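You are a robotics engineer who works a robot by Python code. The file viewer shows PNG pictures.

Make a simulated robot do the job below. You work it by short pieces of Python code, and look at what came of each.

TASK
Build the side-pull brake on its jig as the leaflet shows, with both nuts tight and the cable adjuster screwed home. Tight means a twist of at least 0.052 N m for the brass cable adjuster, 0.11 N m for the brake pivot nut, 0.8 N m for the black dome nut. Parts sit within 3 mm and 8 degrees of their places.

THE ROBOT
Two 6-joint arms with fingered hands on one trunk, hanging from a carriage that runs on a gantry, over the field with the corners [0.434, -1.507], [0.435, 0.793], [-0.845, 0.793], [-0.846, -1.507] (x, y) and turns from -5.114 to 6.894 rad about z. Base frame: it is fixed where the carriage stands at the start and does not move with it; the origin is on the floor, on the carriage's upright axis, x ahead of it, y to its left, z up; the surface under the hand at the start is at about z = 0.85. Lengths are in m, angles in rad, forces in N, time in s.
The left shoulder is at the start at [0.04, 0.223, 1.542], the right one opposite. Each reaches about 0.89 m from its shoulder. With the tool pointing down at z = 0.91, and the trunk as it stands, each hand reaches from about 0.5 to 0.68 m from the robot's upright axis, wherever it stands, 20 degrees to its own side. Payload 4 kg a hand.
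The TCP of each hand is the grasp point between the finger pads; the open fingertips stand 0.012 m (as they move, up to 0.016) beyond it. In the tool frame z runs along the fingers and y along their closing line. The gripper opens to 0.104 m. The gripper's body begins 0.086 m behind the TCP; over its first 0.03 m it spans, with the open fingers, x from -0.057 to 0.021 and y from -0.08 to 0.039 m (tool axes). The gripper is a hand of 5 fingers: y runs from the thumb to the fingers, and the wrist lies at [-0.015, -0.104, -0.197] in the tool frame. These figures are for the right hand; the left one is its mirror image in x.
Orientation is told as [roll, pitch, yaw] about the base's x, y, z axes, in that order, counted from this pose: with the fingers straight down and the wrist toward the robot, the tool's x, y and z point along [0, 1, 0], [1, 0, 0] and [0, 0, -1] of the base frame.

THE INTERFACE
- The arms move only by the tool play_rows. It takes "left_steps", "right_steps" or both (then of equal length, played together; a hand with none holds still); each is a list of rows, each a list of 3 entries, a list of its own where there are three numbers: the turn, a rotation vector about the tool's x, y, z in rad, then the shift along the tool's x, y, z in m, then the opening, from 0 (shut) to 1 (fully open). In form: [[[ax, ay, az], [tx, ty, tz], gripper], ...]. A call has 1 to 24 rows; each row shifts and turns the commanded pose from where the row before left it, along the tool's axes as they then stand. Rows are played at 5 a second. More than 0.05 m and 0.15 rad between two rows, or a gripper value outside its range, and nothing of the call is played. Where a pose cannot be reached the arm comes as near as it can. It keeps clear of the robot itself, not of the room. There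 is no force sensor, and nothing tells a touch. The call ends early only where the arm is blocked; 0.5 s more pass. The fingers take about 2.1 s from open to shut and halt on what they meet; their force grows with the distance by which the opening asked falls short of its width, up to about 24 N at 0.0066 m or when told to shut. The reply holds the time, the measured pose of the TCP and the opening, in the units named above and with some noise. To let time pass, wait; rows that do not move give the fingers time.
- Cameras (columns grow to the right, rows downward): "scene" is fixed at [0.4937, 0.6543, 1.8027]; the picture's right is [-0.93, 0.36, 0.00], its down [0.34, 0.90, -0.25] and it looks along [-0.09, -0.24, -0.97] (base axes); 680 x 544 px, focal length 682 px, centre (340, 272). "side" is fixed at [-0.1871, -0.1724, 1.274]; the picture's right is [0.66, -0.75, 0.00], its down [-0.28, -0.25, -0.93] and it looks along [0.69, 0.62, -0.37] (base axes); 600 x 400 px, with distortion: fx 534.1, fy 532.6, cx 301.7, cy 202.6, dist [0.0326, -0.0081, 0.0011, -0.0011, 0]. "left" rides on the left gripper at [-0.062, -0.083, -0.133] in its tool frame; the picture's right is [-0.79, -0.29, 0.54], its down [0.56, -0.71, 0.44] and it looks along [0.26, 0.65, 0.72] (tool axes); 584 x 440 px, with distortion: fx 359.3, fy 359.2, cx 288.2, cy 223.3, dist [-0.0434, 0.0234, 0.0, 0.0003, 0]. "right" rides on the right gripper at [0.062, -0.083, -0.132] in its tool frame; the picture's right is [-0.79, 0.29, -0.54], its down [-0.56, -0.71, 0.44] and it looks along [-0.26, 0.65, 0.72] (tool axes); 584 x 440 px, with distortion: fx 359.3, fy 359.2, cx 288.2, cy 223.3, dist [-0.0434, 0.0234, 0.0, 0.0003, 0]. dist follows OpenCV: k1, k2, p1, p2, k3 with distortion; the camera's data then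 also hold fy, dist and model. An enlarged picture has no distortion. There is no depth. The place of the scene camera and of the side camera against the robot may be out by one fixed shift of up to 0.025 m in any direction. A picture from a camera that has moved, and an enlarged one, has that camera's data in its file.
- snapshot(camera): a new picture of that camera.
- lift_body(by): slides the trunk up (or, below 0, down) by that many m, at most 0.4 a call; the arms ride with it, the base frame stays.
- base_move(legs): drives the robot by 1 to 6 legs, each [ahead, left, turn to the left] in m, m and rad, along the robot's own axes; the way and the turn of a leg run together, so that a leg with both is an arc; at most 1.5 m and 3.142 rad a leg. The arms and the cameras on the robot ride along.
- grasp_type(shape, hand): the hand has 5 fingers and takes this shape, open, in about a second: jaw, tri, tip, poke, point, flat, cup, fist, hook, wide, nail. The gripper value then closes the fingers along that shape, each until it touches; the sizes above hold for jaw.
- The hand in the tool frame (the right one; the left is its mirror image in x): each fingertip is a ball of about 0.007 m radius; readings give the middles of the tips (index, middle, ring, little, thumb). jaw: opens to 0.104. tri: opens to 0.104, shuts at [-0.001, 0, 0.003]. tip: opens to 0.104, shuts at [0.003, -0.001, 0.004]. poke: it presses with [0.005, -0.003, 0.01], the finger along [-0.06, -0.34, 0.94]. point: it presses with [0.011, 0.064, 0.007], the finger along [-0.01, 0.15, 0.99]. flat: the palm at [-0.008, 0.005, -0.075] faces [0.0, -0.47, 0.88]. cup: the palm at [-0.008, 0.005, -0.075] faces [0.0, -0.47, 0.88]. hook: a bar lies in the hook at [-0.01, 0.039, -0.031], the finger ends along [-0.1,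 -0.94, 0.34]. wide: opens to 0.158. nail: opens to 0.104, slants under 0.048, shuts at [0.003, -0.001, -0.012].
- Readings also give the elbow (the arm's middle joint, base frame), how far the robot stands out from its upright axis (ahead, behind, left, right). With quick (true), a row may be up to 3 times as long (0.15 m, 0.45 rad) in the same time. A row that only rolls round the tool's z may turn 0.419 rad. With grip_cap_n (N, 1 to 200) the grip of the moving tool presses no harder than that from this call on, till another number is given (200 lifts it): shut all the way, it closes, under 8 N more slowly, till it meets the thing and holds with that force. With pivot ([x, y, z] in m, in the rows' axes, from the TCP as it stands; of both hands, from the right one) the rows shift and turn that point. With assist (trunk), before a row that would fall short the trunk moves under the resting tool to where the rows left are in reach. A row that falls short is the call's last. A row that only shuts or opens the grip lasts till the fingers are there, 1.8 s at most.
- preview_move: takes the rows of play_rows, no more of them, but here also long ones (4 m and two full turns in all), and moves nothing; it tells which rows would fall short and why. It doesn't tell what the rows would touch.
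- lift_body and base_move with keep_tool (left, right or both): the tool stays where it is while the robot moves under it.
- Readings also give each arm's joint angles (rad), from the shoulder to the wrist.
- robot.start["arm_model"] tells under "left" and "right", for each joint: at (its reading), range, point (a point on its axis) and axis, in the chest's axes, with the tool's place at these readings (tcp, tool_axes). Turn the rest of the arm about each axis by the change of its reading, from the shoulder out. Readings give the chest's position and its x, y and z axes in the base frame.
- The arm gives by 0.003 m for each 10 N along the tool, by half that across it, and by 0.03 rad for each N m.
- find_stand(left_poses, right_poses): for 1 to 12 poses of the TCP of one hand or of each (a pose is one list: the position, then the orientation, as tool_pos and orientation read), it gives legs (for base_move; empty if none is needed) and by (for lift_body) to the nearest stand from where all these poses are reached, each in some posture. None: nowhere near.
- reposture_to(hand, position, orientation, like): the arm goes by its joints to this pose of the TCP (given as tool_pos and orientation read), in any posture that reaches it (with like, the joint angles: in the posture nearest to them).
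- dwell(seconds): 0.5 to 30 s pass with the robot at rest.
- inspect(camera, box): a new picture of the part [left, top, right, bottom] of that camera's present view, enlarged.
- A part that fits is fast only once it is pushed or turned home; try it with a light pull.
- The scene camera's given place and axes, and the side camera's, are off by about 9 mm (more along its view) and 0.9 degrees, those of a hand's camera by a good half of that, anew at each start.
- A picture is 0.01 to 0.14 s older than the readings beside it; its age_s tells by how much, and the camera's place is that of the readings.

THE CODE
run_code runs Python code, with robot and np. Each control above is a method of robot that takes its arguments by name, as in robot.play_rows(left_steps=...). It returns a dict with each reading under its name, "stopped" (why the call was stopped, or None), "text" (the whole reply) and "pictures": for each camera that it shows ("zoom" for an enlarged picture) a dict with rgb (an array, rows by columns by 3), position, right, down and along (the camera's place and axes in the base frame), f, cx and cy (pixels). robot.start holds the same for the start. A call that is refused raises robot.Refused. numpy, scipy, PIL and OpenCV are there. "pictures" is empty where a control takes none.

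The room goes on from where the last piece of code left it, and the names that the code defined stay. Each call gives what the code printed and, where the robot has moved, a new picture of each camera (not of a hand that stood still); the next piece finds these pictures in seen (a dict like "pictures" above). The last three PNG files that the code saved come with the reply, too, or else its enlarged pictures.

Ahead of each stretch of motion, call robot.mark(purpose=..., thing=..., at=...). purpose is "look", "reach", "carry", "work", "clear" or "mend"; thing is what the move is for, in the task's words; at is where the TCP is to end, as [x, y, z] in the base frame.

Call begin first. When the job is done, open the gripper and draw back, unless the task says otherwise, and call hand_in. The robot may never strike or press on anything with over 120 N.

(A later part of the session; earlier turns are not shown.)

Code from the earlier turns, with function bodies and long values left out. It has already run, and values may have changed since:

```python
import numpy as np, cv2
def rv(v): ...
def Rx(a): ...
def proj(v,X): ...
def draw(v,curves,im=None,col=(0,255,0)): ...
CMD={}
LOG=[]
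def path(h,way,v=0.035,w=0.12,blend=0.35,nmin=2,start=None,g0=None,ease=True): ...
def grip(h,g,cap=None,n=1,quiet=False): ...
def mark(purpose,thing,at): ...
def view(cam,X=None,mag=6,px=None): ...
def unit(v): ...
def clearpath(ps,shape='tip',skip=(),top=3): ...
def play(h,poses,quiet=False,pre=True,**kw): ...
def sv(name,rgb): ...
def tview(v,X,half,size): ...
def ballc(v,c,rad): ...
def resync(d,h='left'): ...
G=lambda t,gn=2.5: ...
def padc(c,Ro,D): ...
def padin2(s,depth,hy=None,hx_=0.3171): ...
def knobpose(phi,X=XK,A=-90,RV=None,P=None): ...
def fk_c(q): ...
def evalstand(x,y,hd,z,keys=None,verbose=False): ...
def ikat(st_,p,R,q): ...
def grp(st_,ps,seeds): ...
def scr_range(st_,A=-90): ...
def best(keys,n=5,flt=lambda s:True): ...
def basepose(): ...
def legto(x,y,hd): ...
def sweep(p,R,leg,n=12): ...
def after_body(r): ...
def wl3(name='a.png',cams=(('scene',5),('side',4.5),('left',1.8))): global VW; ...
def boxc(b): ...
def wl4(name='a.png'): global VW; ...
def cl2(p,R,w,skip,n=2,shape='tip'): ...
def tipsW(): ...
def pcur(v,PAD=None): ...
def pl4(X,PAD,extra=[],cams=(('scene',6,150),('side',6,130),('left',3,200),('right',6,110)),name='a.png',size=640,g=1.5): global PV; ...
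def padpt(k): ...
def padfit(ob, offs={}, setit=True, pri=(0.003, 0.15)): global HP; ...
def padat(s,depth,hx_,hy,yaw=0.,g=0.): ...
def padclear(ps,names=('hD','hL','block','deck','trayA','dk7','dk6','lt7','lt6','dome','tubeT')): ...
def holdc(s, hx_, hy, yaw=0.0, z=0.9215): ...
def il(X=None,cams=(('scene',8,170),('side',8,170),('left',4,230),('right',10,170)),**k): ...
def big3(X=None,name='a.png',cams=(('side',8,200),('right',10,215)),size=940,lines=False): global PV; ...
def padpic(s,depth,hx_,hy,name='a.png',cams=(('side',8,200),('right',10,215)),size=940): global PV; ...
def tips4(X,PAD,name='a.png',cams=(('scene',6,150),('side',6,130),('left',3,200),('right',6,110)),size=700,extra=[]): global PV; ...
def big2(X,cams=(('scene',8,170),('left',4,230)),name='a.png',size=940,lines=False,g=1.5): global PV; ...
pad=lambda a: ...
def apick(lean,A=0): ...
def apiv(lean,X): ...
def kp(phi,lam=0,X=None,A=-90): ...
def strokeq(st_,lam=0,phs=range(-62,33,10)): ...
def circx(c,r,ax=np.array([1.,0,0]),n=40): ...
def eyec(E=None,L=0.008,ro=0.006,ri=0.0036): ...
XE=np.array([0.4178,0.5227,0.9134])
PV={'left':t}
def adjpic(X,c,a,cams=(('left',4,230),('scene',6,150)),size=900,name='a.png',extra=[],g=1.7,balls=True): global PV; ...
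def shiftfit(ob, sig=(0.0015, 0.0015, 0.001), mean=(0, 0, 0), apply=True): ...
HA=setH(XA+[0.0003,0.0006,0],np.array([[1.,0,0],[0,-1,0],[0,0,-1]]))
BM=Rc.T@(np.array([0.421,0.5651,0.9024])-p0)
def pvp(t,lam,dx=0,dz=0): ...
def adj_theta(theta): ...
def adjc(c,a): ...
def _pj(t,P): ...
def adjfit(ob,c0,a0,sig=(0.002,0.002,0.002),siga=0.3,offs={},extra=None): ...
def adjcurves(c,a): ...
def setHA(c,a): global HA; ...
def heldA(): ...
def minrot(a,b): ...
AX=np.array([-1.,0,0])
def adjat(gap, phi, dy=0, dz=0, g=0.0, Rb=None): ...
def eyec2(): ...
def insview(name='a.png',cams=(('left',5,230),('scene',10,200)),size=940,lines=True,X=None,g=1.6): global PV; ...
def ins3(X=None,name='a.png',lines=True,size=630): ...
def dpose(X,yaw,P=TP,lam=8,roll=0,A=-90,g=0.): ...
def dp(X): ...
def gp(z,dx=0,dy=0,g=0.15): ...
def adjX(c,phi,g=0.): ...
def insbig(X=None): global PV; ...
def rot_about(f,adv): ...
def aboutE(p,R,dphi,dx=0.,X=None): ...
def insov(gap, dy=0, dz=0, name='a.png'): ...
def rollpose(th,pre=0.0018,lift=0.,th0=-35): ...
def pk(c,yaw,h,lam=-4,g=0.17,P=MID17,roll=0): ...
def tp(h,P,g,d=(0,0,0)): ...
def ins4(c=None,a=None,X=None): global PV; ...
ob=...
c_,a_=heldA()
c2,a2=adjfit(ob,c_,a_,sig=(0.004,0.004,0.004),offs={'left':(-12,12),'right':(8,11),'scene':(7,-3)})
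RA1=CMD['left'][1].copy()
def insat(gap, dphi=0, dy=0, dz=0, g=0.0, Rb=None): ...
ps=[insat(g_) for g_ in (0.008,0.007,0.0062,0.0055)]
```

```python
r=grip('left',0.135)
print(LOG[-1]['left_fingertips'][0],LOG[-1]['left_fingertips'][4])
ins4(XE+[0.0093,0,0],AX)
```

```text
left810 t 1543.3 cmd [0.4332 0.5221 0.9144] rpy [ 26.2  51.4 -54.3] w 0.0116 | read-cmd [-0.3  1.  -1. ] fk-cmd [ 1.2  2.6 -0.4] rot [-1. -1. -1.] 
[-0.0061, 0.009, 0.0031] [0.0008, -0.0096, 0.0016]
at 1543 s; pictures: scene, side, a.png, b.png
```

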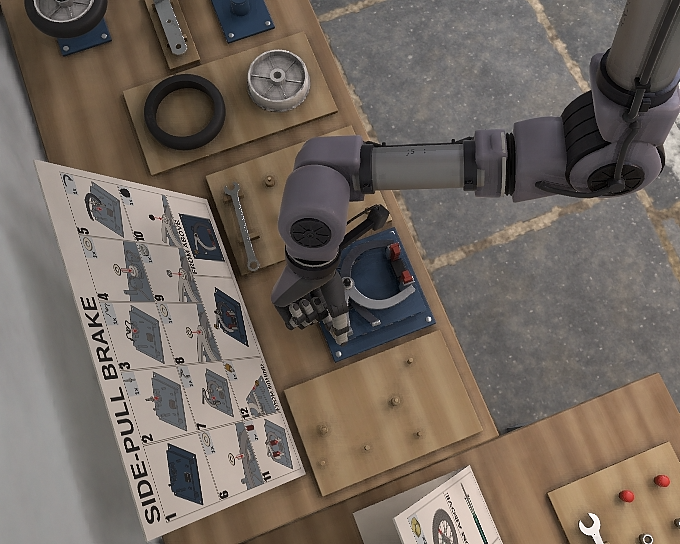

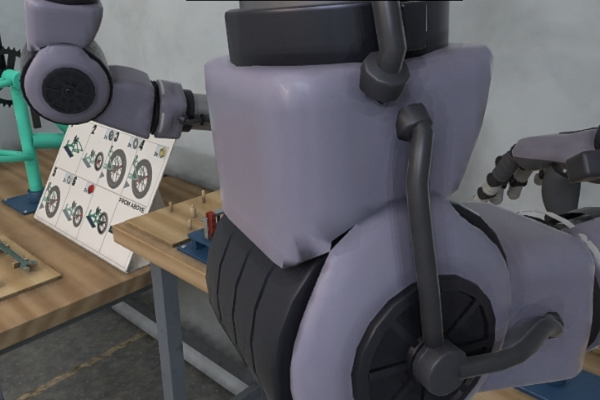

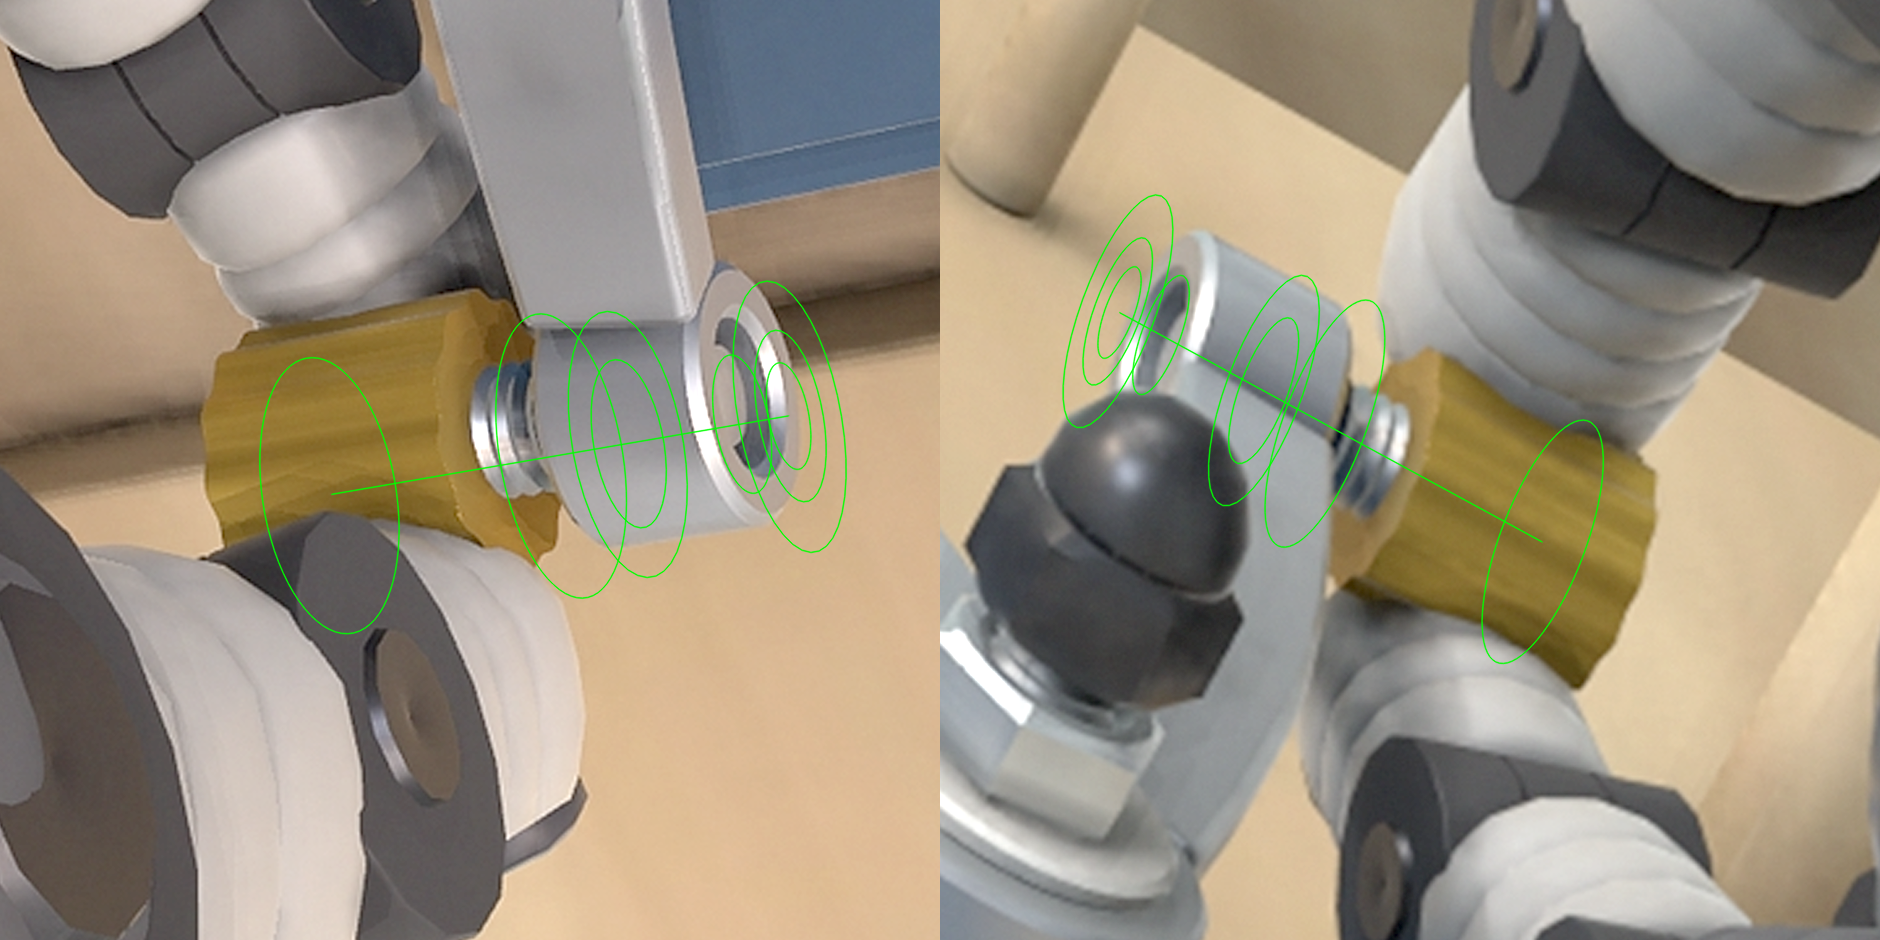

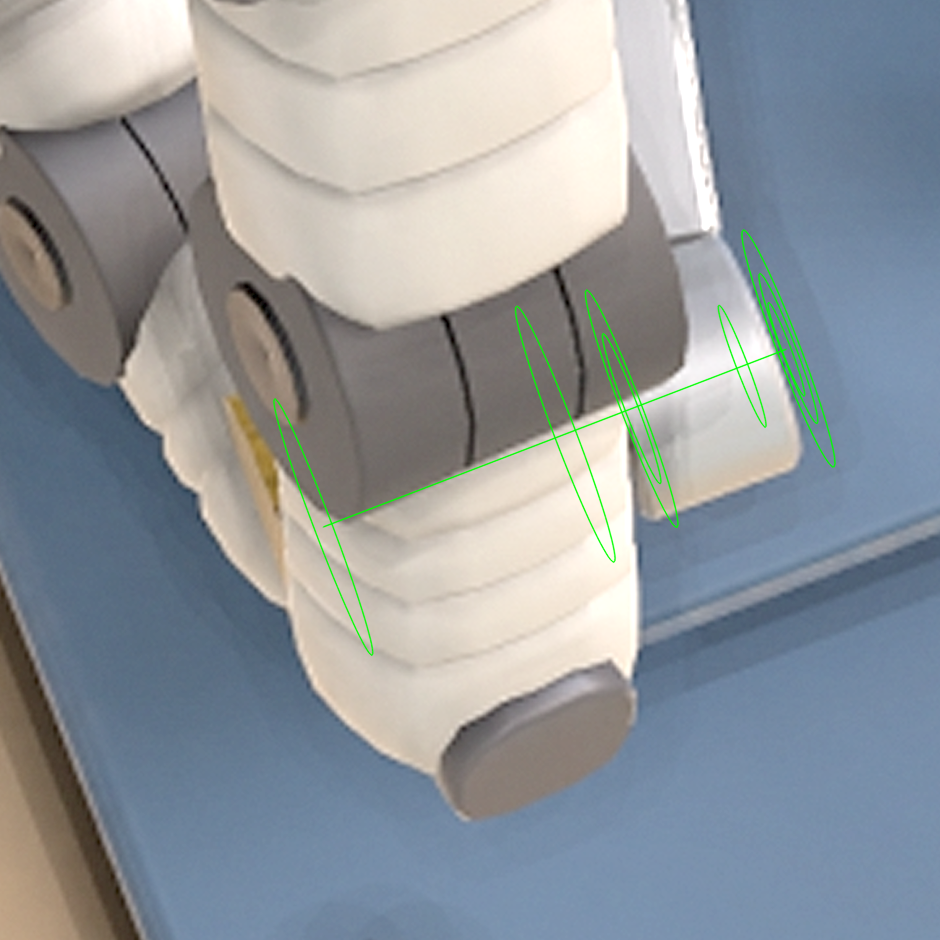

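```python
XE0=XE.copy()
XE=XE0+[0.0016,-0.0006,0]; AXn=unit(np.array([-1,0.026,0]))
ob={'left':{'k':[(203,420),(218,358),(245,333),(460,288),(505,300),(530,330),(557,520),(540,562),(210,510)],'s':[(490,366),(525,363),(510,496),(548,488)]},
    'right':{'k':[(485,349),(505,353),(712,458),(717,520),(700,600),(640,688),(392,578),(445,372)],'s':[(412,385),(468,408),(440,515),(397,503)]},
    'scene':{'rear':[(228,398),(280,555)]}}
t=PV['left']; Xf0=XE0+AX*0.0078; Xf=XE+AXn*0.0078
e_obs=np.array(proj(t,Xf0))+[-44,-22]; offL=e_obs-np.array(proj(t,Xf)); print('left off',offL)
c3,a3=adjfit(ob,XE-AXn*0.0092,AXn,sig=(0.003,0.003,0.003),offs={'left':tuple(offL),'right':(8,11),'scene':(7,-3)})
print('rel',((c3-XE)*1e3).round(2),'tip',((c3+a3*0.017-XE)*1e3).round(2))
d=shiftfit([(t,Xf,*e_obs)],sig=(0.0005,0.0005,0.0015),apply=False)
p,R=CMD['left']; print('in hand',(R.T@(c3-p-d)*1e3).round(2),(R.T@a3).round(3))
```

```text
left off [ -6.8431 -20.5297]
res [-0.2 -0.1  0.1  0.2  0.1  0.1 -0.1 -0.  -0.1 -0.2 -0.3 -0.  -0.1 -0.4 -0.1  0.3  0.   0.2 -0.1 -0.2 -0.2 -0.3  0.1  0.2 -0.4 -0.  -0.2] c [0.4295 0.5219 0.9136] a [-1.     0.001 -0.011] shift [0.9 0.  0.2] []
rel [10.14 -0.23  0.22] tip [-6.86 -0.2   0.04]
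hand offset [-0.32  0.4   0.95] res [0.06 0.05]
in hand [-3.79  0.49  0.61] [-0.932 -0.356  0.06 ]
at 1543 s; pictures: none, as the robot has not moved
```

```python
resync([-0.0002,0.0006,0.0009])
p,R=CMD['left']; print(((p+R@BM-c3)*1e3).round(2))
D=np.array([0.0003,-0.0024,0.0])
ps=[(p+D*s,R,0.135) for s in (0.3,0.65,1,1)]
r=play('left',ps)
print(LOG[-1]['left_fingertips'][0],LOG[-1]['left_fingertips'][4])
ins4(XE-AXn*0.0101,AXn)
```

```text
[ 0.65  3.24 -0.4 ]
left811 t 1544.2 cmd [0.4333 0.5203 0.9153] rpy [ 26.2  51.4 -54.3] w 0.0141 | read-cmd [-0.1  1.9 -0.6] fk-cmd [ 1.6  2.5 -1.2] rot [-1. -1. -1.] 
[-0.0061, 0.009, 0.0031] [-0.0002, -0.0107, 0.0022]
at 1544 s; pictures: scene, side, a.png, b.png
```

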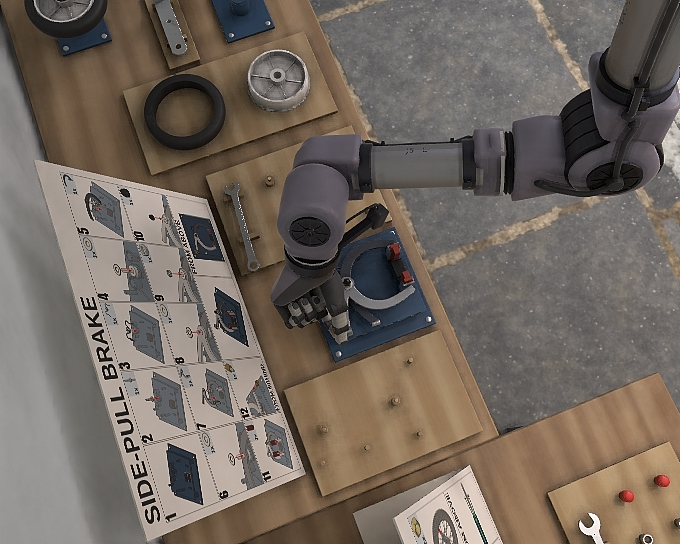

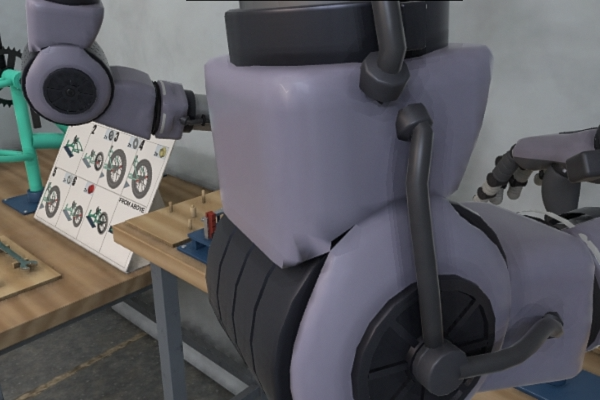

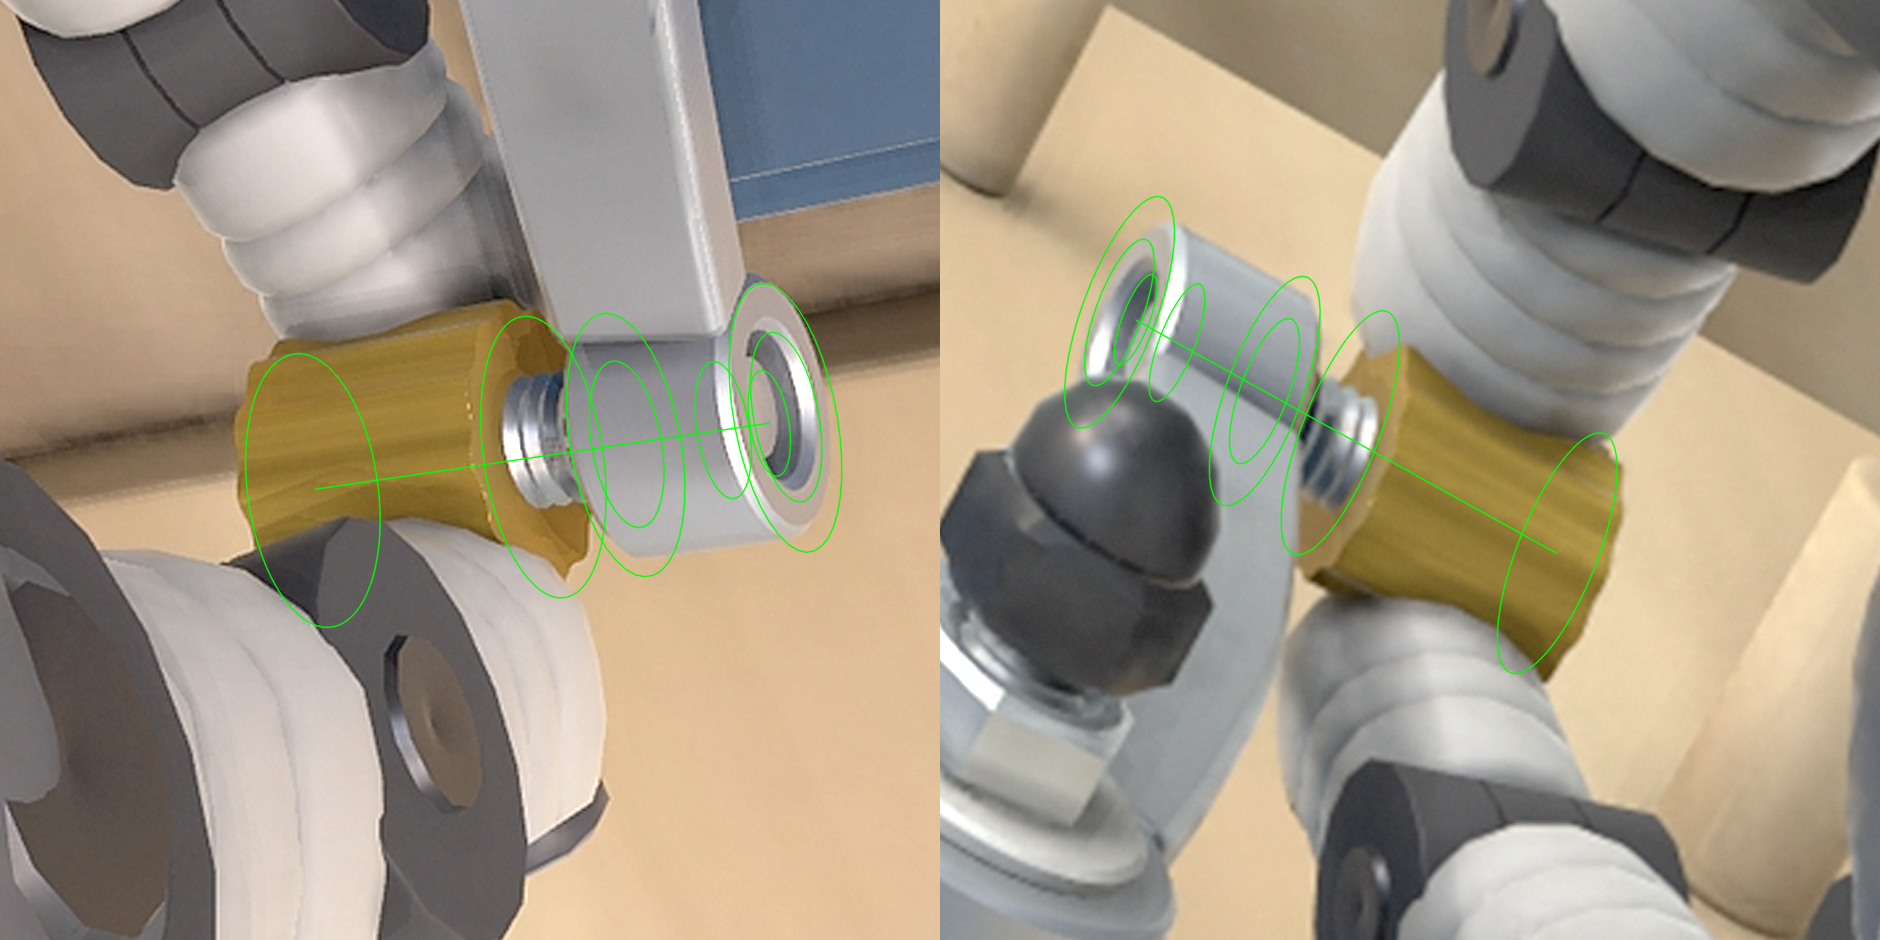

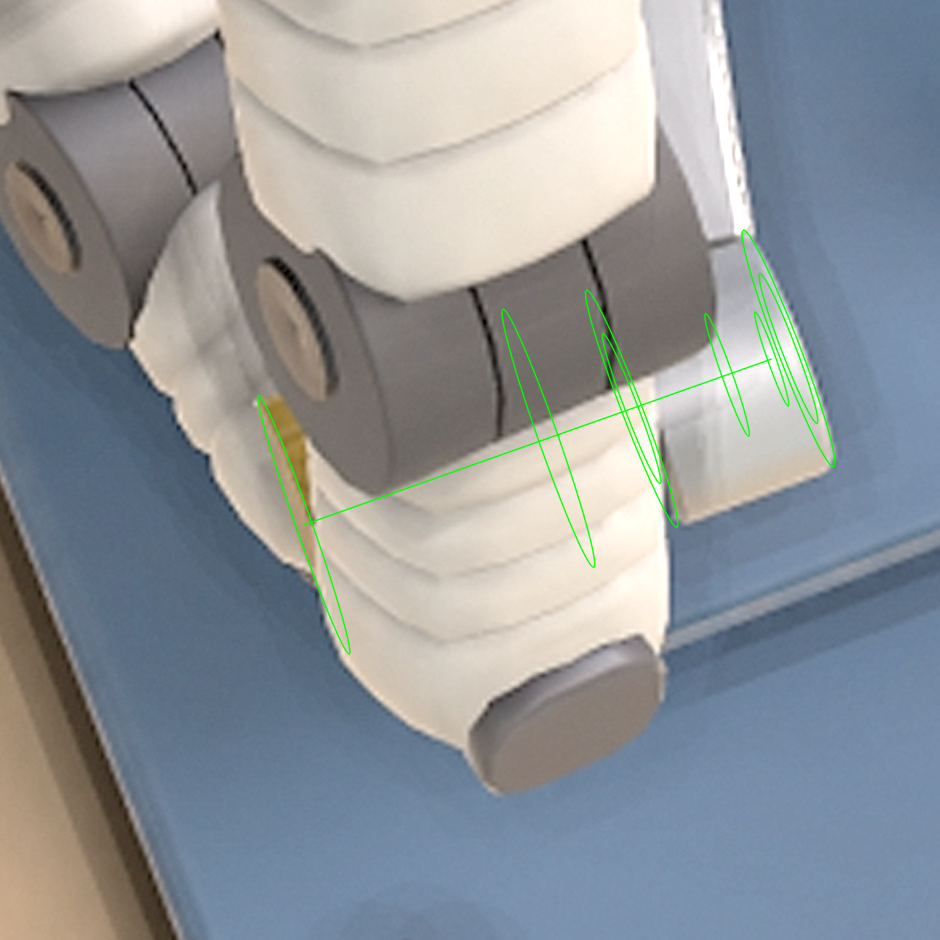

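```python
p,R=CMD['left']; pa=p+[0,0.0009,0]
CK=np.array([0.4295,0.5219,0.9135])
def aboutK(p,R,dphi,dx=0.,X=None):
    X=CK if X is None else X
    Q=rv(AXn*np.radians(dphi)); return X+Q@(p-X)+[dx,0,0],Q@R
ds=np.linspace(0,78,13)[1:]
ps=[(*aboutK(p+(pa-p)*min(1,d/13),R,d,-d/360*0.001-0.0005*min(1,d/20)),0.135) for d in ds]
print(clearpath(ps,'tip',('eye',),4))
mark('work','brass cable adjuster',ps[-1][0])
r=play('left',ps)
print(LOG[-1]['left_fingertips'][0],LOG[-1]['left_fingertips'][4])
def ins2(gap,name='a.png'):
    global PV
    X=XE+[0.008,0,0]; PV={}
    for cm,m,h_ in (('left',4,180),('right',13,190)): PV[cm]=tview(view(cm,X,m),X,h_,940)
    ov=eyec2()+adjc(XE-AXn*(gap+0.006),AXn)[:2]
    sv(name,np.hstack([draw(G(PV[k],1.6),ov) for k in ('left','right')]))
ins2(0.0039)
```

```text
[(6.6, 'index', 'lev', 6), (8.2, 'thumb', 'lev', 11), (9.7, 'index', 'post4', 8), (9.8, 'index', 'deck', 0)]
left812 t 1547.0 cmd [0.4327 0.5235 0.9144] rpy [-12.4 -18.5 -68. ] w 0.016 | read-cmd [-0.5  0.1 -1. ] fk-cmd [ 2.1  2.3 -0.5] rot [5. 0. 1.] 
[-0.0059, 0.0094, 0.003] [-0.0002, -0.0107, 0.0022]
at 1547 s; pictures: scene, left, side, a.png
```

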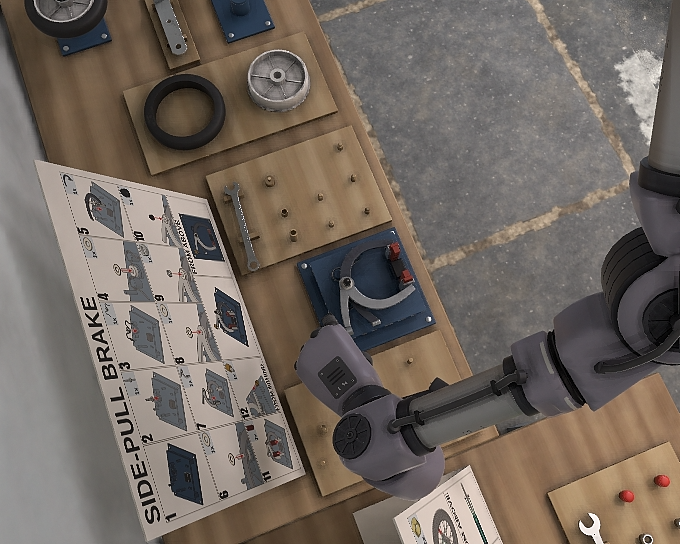

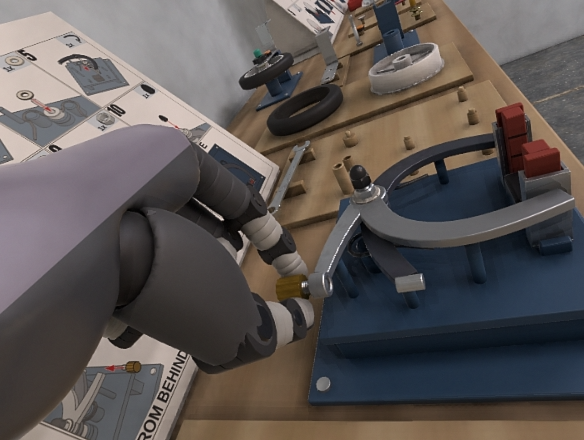

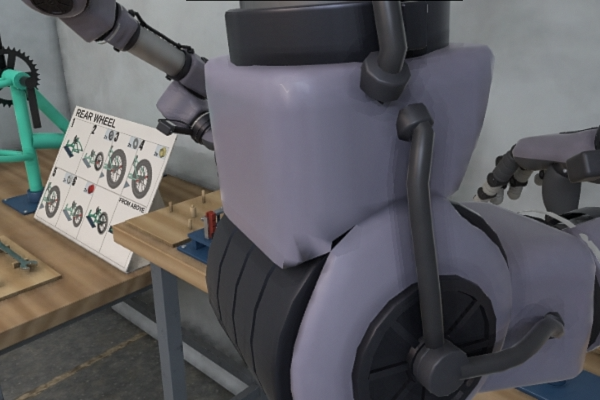

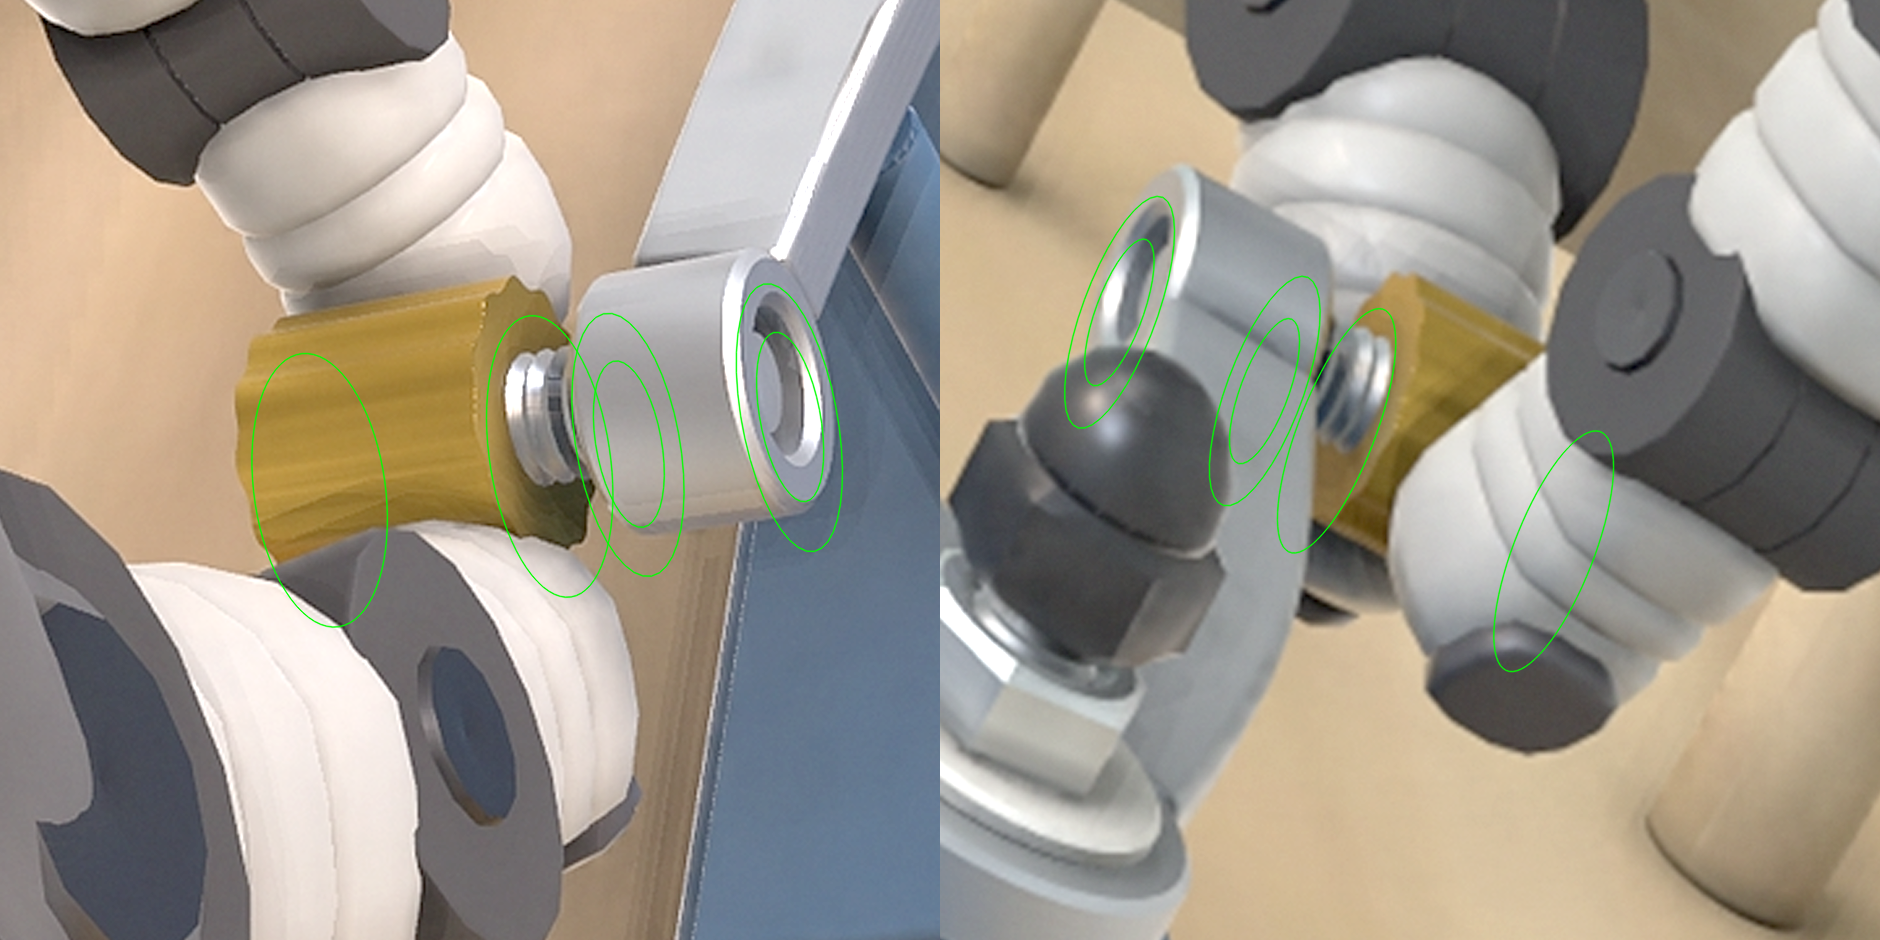

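```python
p,R=CMD['left']; D=np.array([0.0,-0.0012,-0.0048])
ps=[(p+D*s,R,0.135) for s in (0.2,0.5,0.8,1,1)]
print(clearpath(ps,'tip',('eye',),4))
r=play('left',ps)
print(LOG[-1]['left_fingertips'][0],LOG[-1]['left_fingertips'][4])
ins2(0.0039)
```

```text
[(7.0, 'index', 'lev', 1), (8.2, 'thumb', 'lev', 0), (9.5, 'index', 'post4', 3), (10.3, 'thumb', 'deck', 3)]
left813 t 1548.3 cmd [0.4327 0.5223 0.9096] rpy [-12.4 -18.5 -68. ] w 0.0148 | read-cmd [ 1.   0.3 -0.9] fk-cmd [ 1.9  1.8 -1.3] rot [5. 0. 1.] 
[-0.0061, 0.0076, 0.002] [-0.0002, -0.0107, 0.0022]
at 1548 s; pictures: scene, left, side, a.png
```

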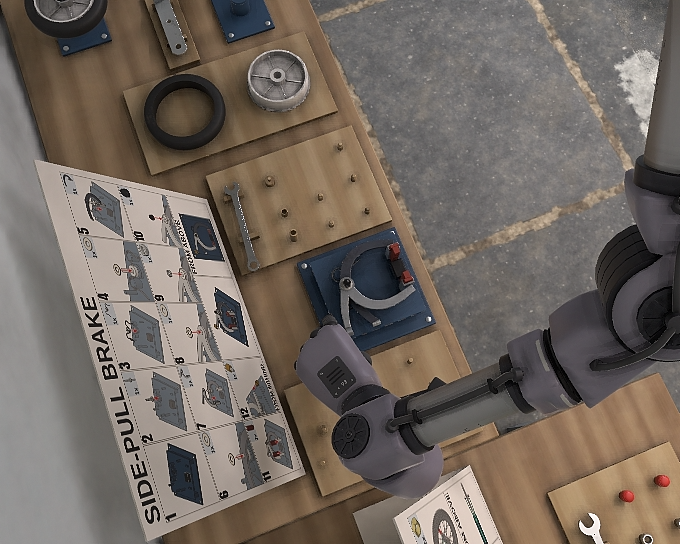

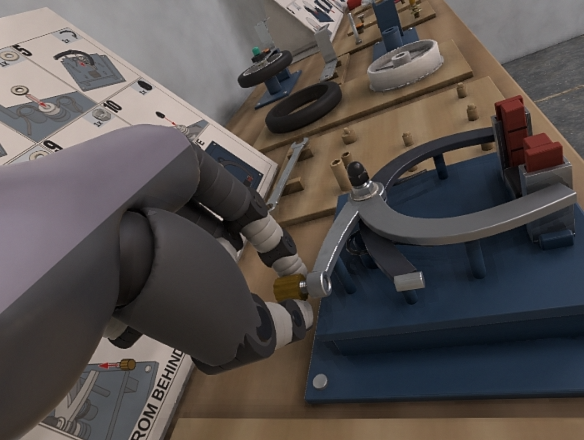

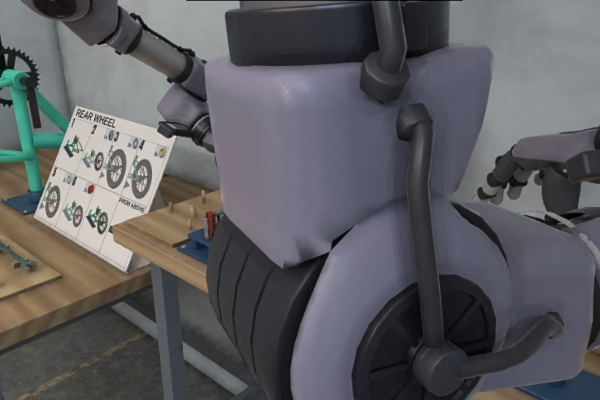

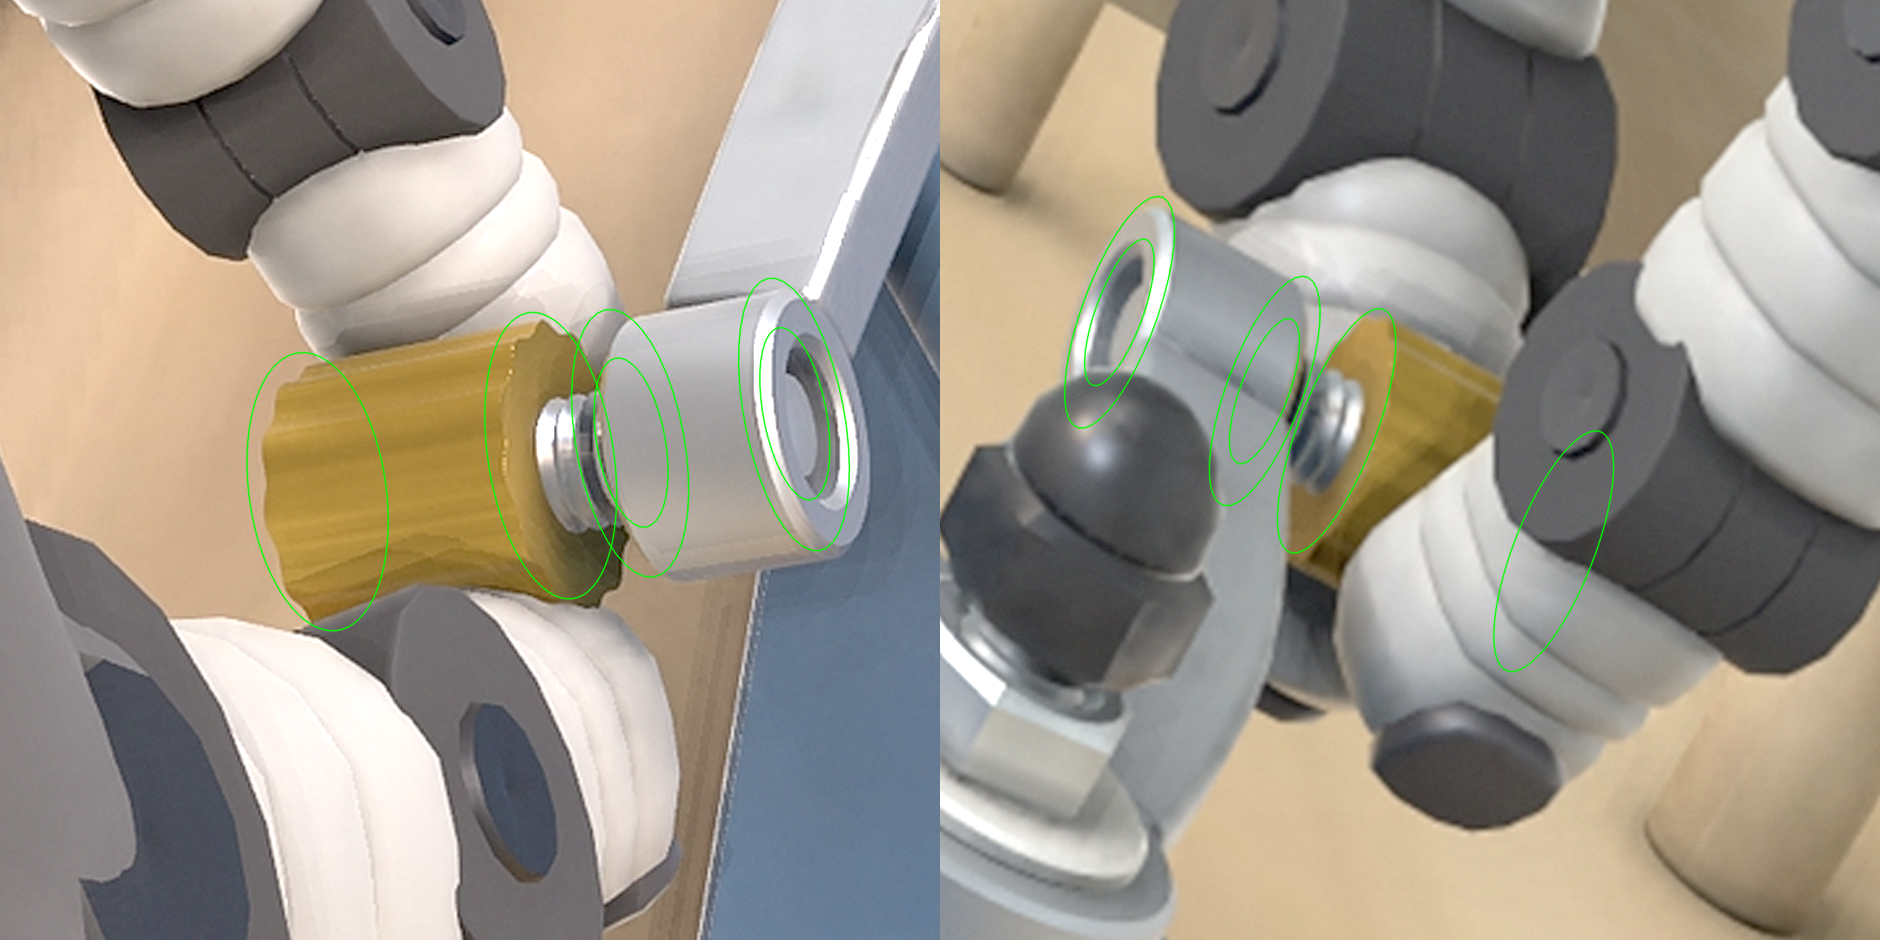

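```python
PK=np.array([-0.0035,-0.0012,0.0036])
YK,ZK=0.5223,0.9134
def sp(phi,x,g,dy=0,dz=0,lam=4): return dpose(np.array([x,YK+dy,ZK+dz]),-0.7,PK,lam,phi,-86,g)
XE=XE0+[0.0007,-0.00025,0]; AXn=unit(np.array([-1,0.012,0]))
p,R=CMD['left']; E=sp(15,XE[0]+0.0039+0.007,0.17)
ps=[(p,R,0.17)]+path('left',[E],v=0.002,w=0.04,g0=0.17)
print(len(ps),clearpath(ps,'tip',('eye',),4))
mark('work','brass cable adjuster',E[0])
r=play('left',ps)
print(LOG[-1]['left_fingertips'][0],LOG[-1]['left_fingertips'][4])
IO=np.array([-0.0072,0.0148,0.0035]); TO=np.array([-0.0003,-0.0160,0.0035])
def ins2(gap,name='a.png',balls=False,cams=('left','right')):
    global PV
    X=XE+[0.008,0,0]; PV={}; p,R=CMD['left']; ims=[]
    for cm in cams:
        m,h_={'left':(4,180),'right':(13,190),'scene':(11,180)}[cm]
        t=PV[cm]=tview(view(cm,X,m),X,h_,940)
        ov=eyec2()+adjc(XE-AXn*(gap+0.006),AXn)[:2]+([ballc(t,p+R@IO,0.007),ballc(t,p+R@TO,0.007)] if balls else [])
        ims.append(draw(G(t,1.6),ov))
    sv(name,np.hstack(ims))
ins2(0.0039,balls=True)
```

```text
7 [(8.3, 'index', 'lev', 0), (9.4, 'thumb', 'lev', 3), (9.9, 'index', 'post4', 0), (10.3, 'thumb', 'deck', 0)]
left814 t 1550.2 cmd [0.4334 0.5232 0.9166] rpy [ -9.3 -12.8 -69.3] w 0.0174 | read-cmd [ 0.4  0.7 -0.4] fk-cmd [ 1.4  2.7 -1. ] rot [-5.  1.  1.] 
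[-0.0076, 0.0114, 0.0023] [-0.0011, -0.012, 0.0016]
at 1550 s; pictures: scene, left, side, a.png
```

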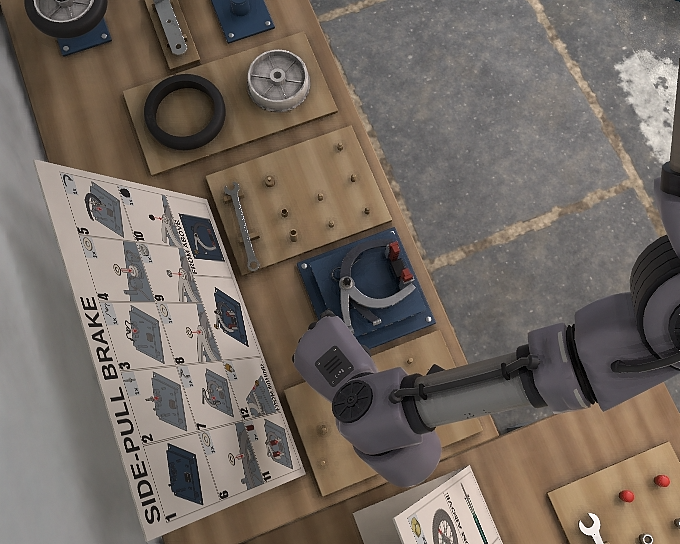

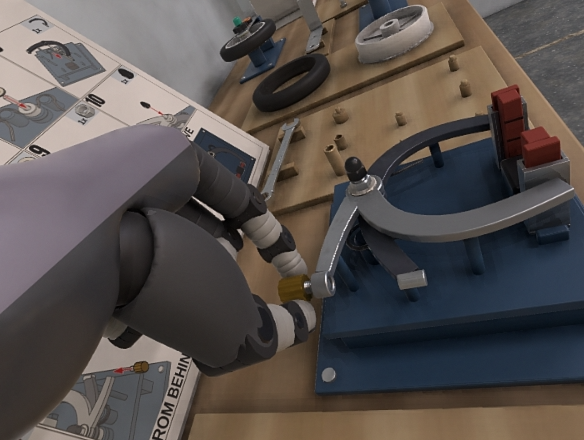

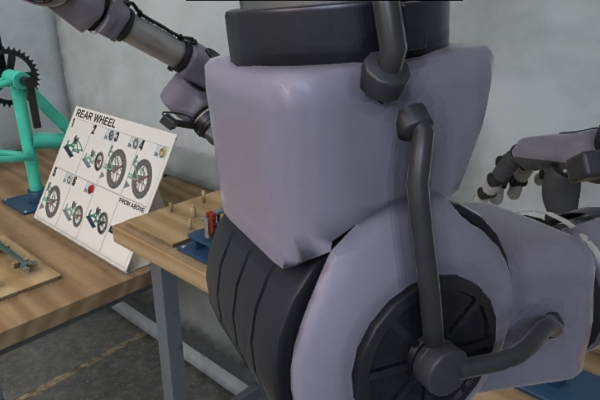

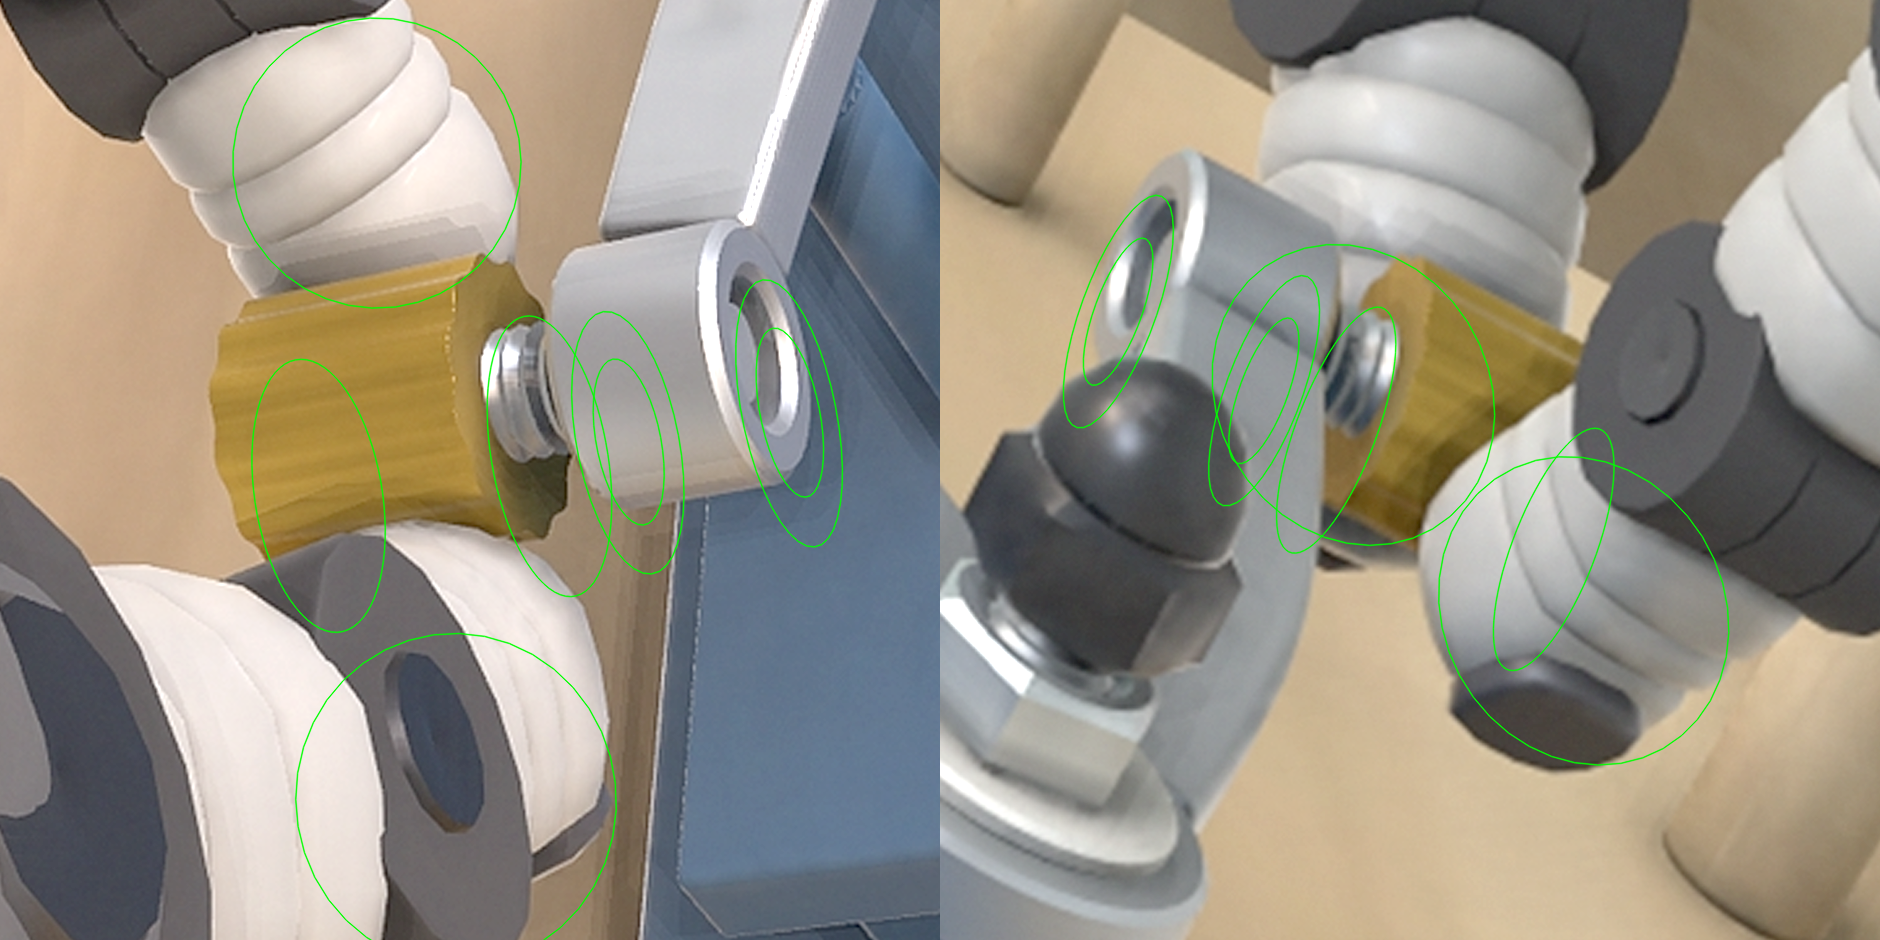

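```python
p,R=CMD['left']
ps=[(p+[0,-0.0004,-0.0012],R,0.17),(p+[0,-0.0008,-0.0026],R,0.20),(p+[0,-0.0008,-0.003],R,0.25),(p+[0,-0.0006,-0.0025],R,0.25),(p+[0,-0.0003,-0.001],R,0.25),(p,R,0.25)]
print(clearpath(ps,'tip',('eye',),4))
r=play('left',ps)
print(LOG[-1]['left_fingertips'][0],LOG[-1]['left_fingertips'][4])
IO=np.array(LOG[-1]['left_fingertips'][0]); TO=np.array(LOG[-1]['left_fingertips'][4])
ins2(0.0039,balls=True)
```

```text
[(9.0, 'index', 'lev', 0), (9.5, 'thumb', 'lev', 0), (11.2, 'index', 'post4', 0), (16.5, 'thumb', 'deck', 1)]
left815 t 1552.0 cmd [0.4334 0.5232 0.9166] rpy [ -9.1 -12.5 -69.3] w 0.0232 | read-cmd [ 0.8  0.3 -0.8] fk-cmd [ 1.4  1.8 -1.3] rot [ 1. -1.  2.] 
[-0.0075, 0.018, 0.0053] [0.0002, -0.0198, 0.0035]
at 1552 s; pictures: scene, left, side, a.png
```

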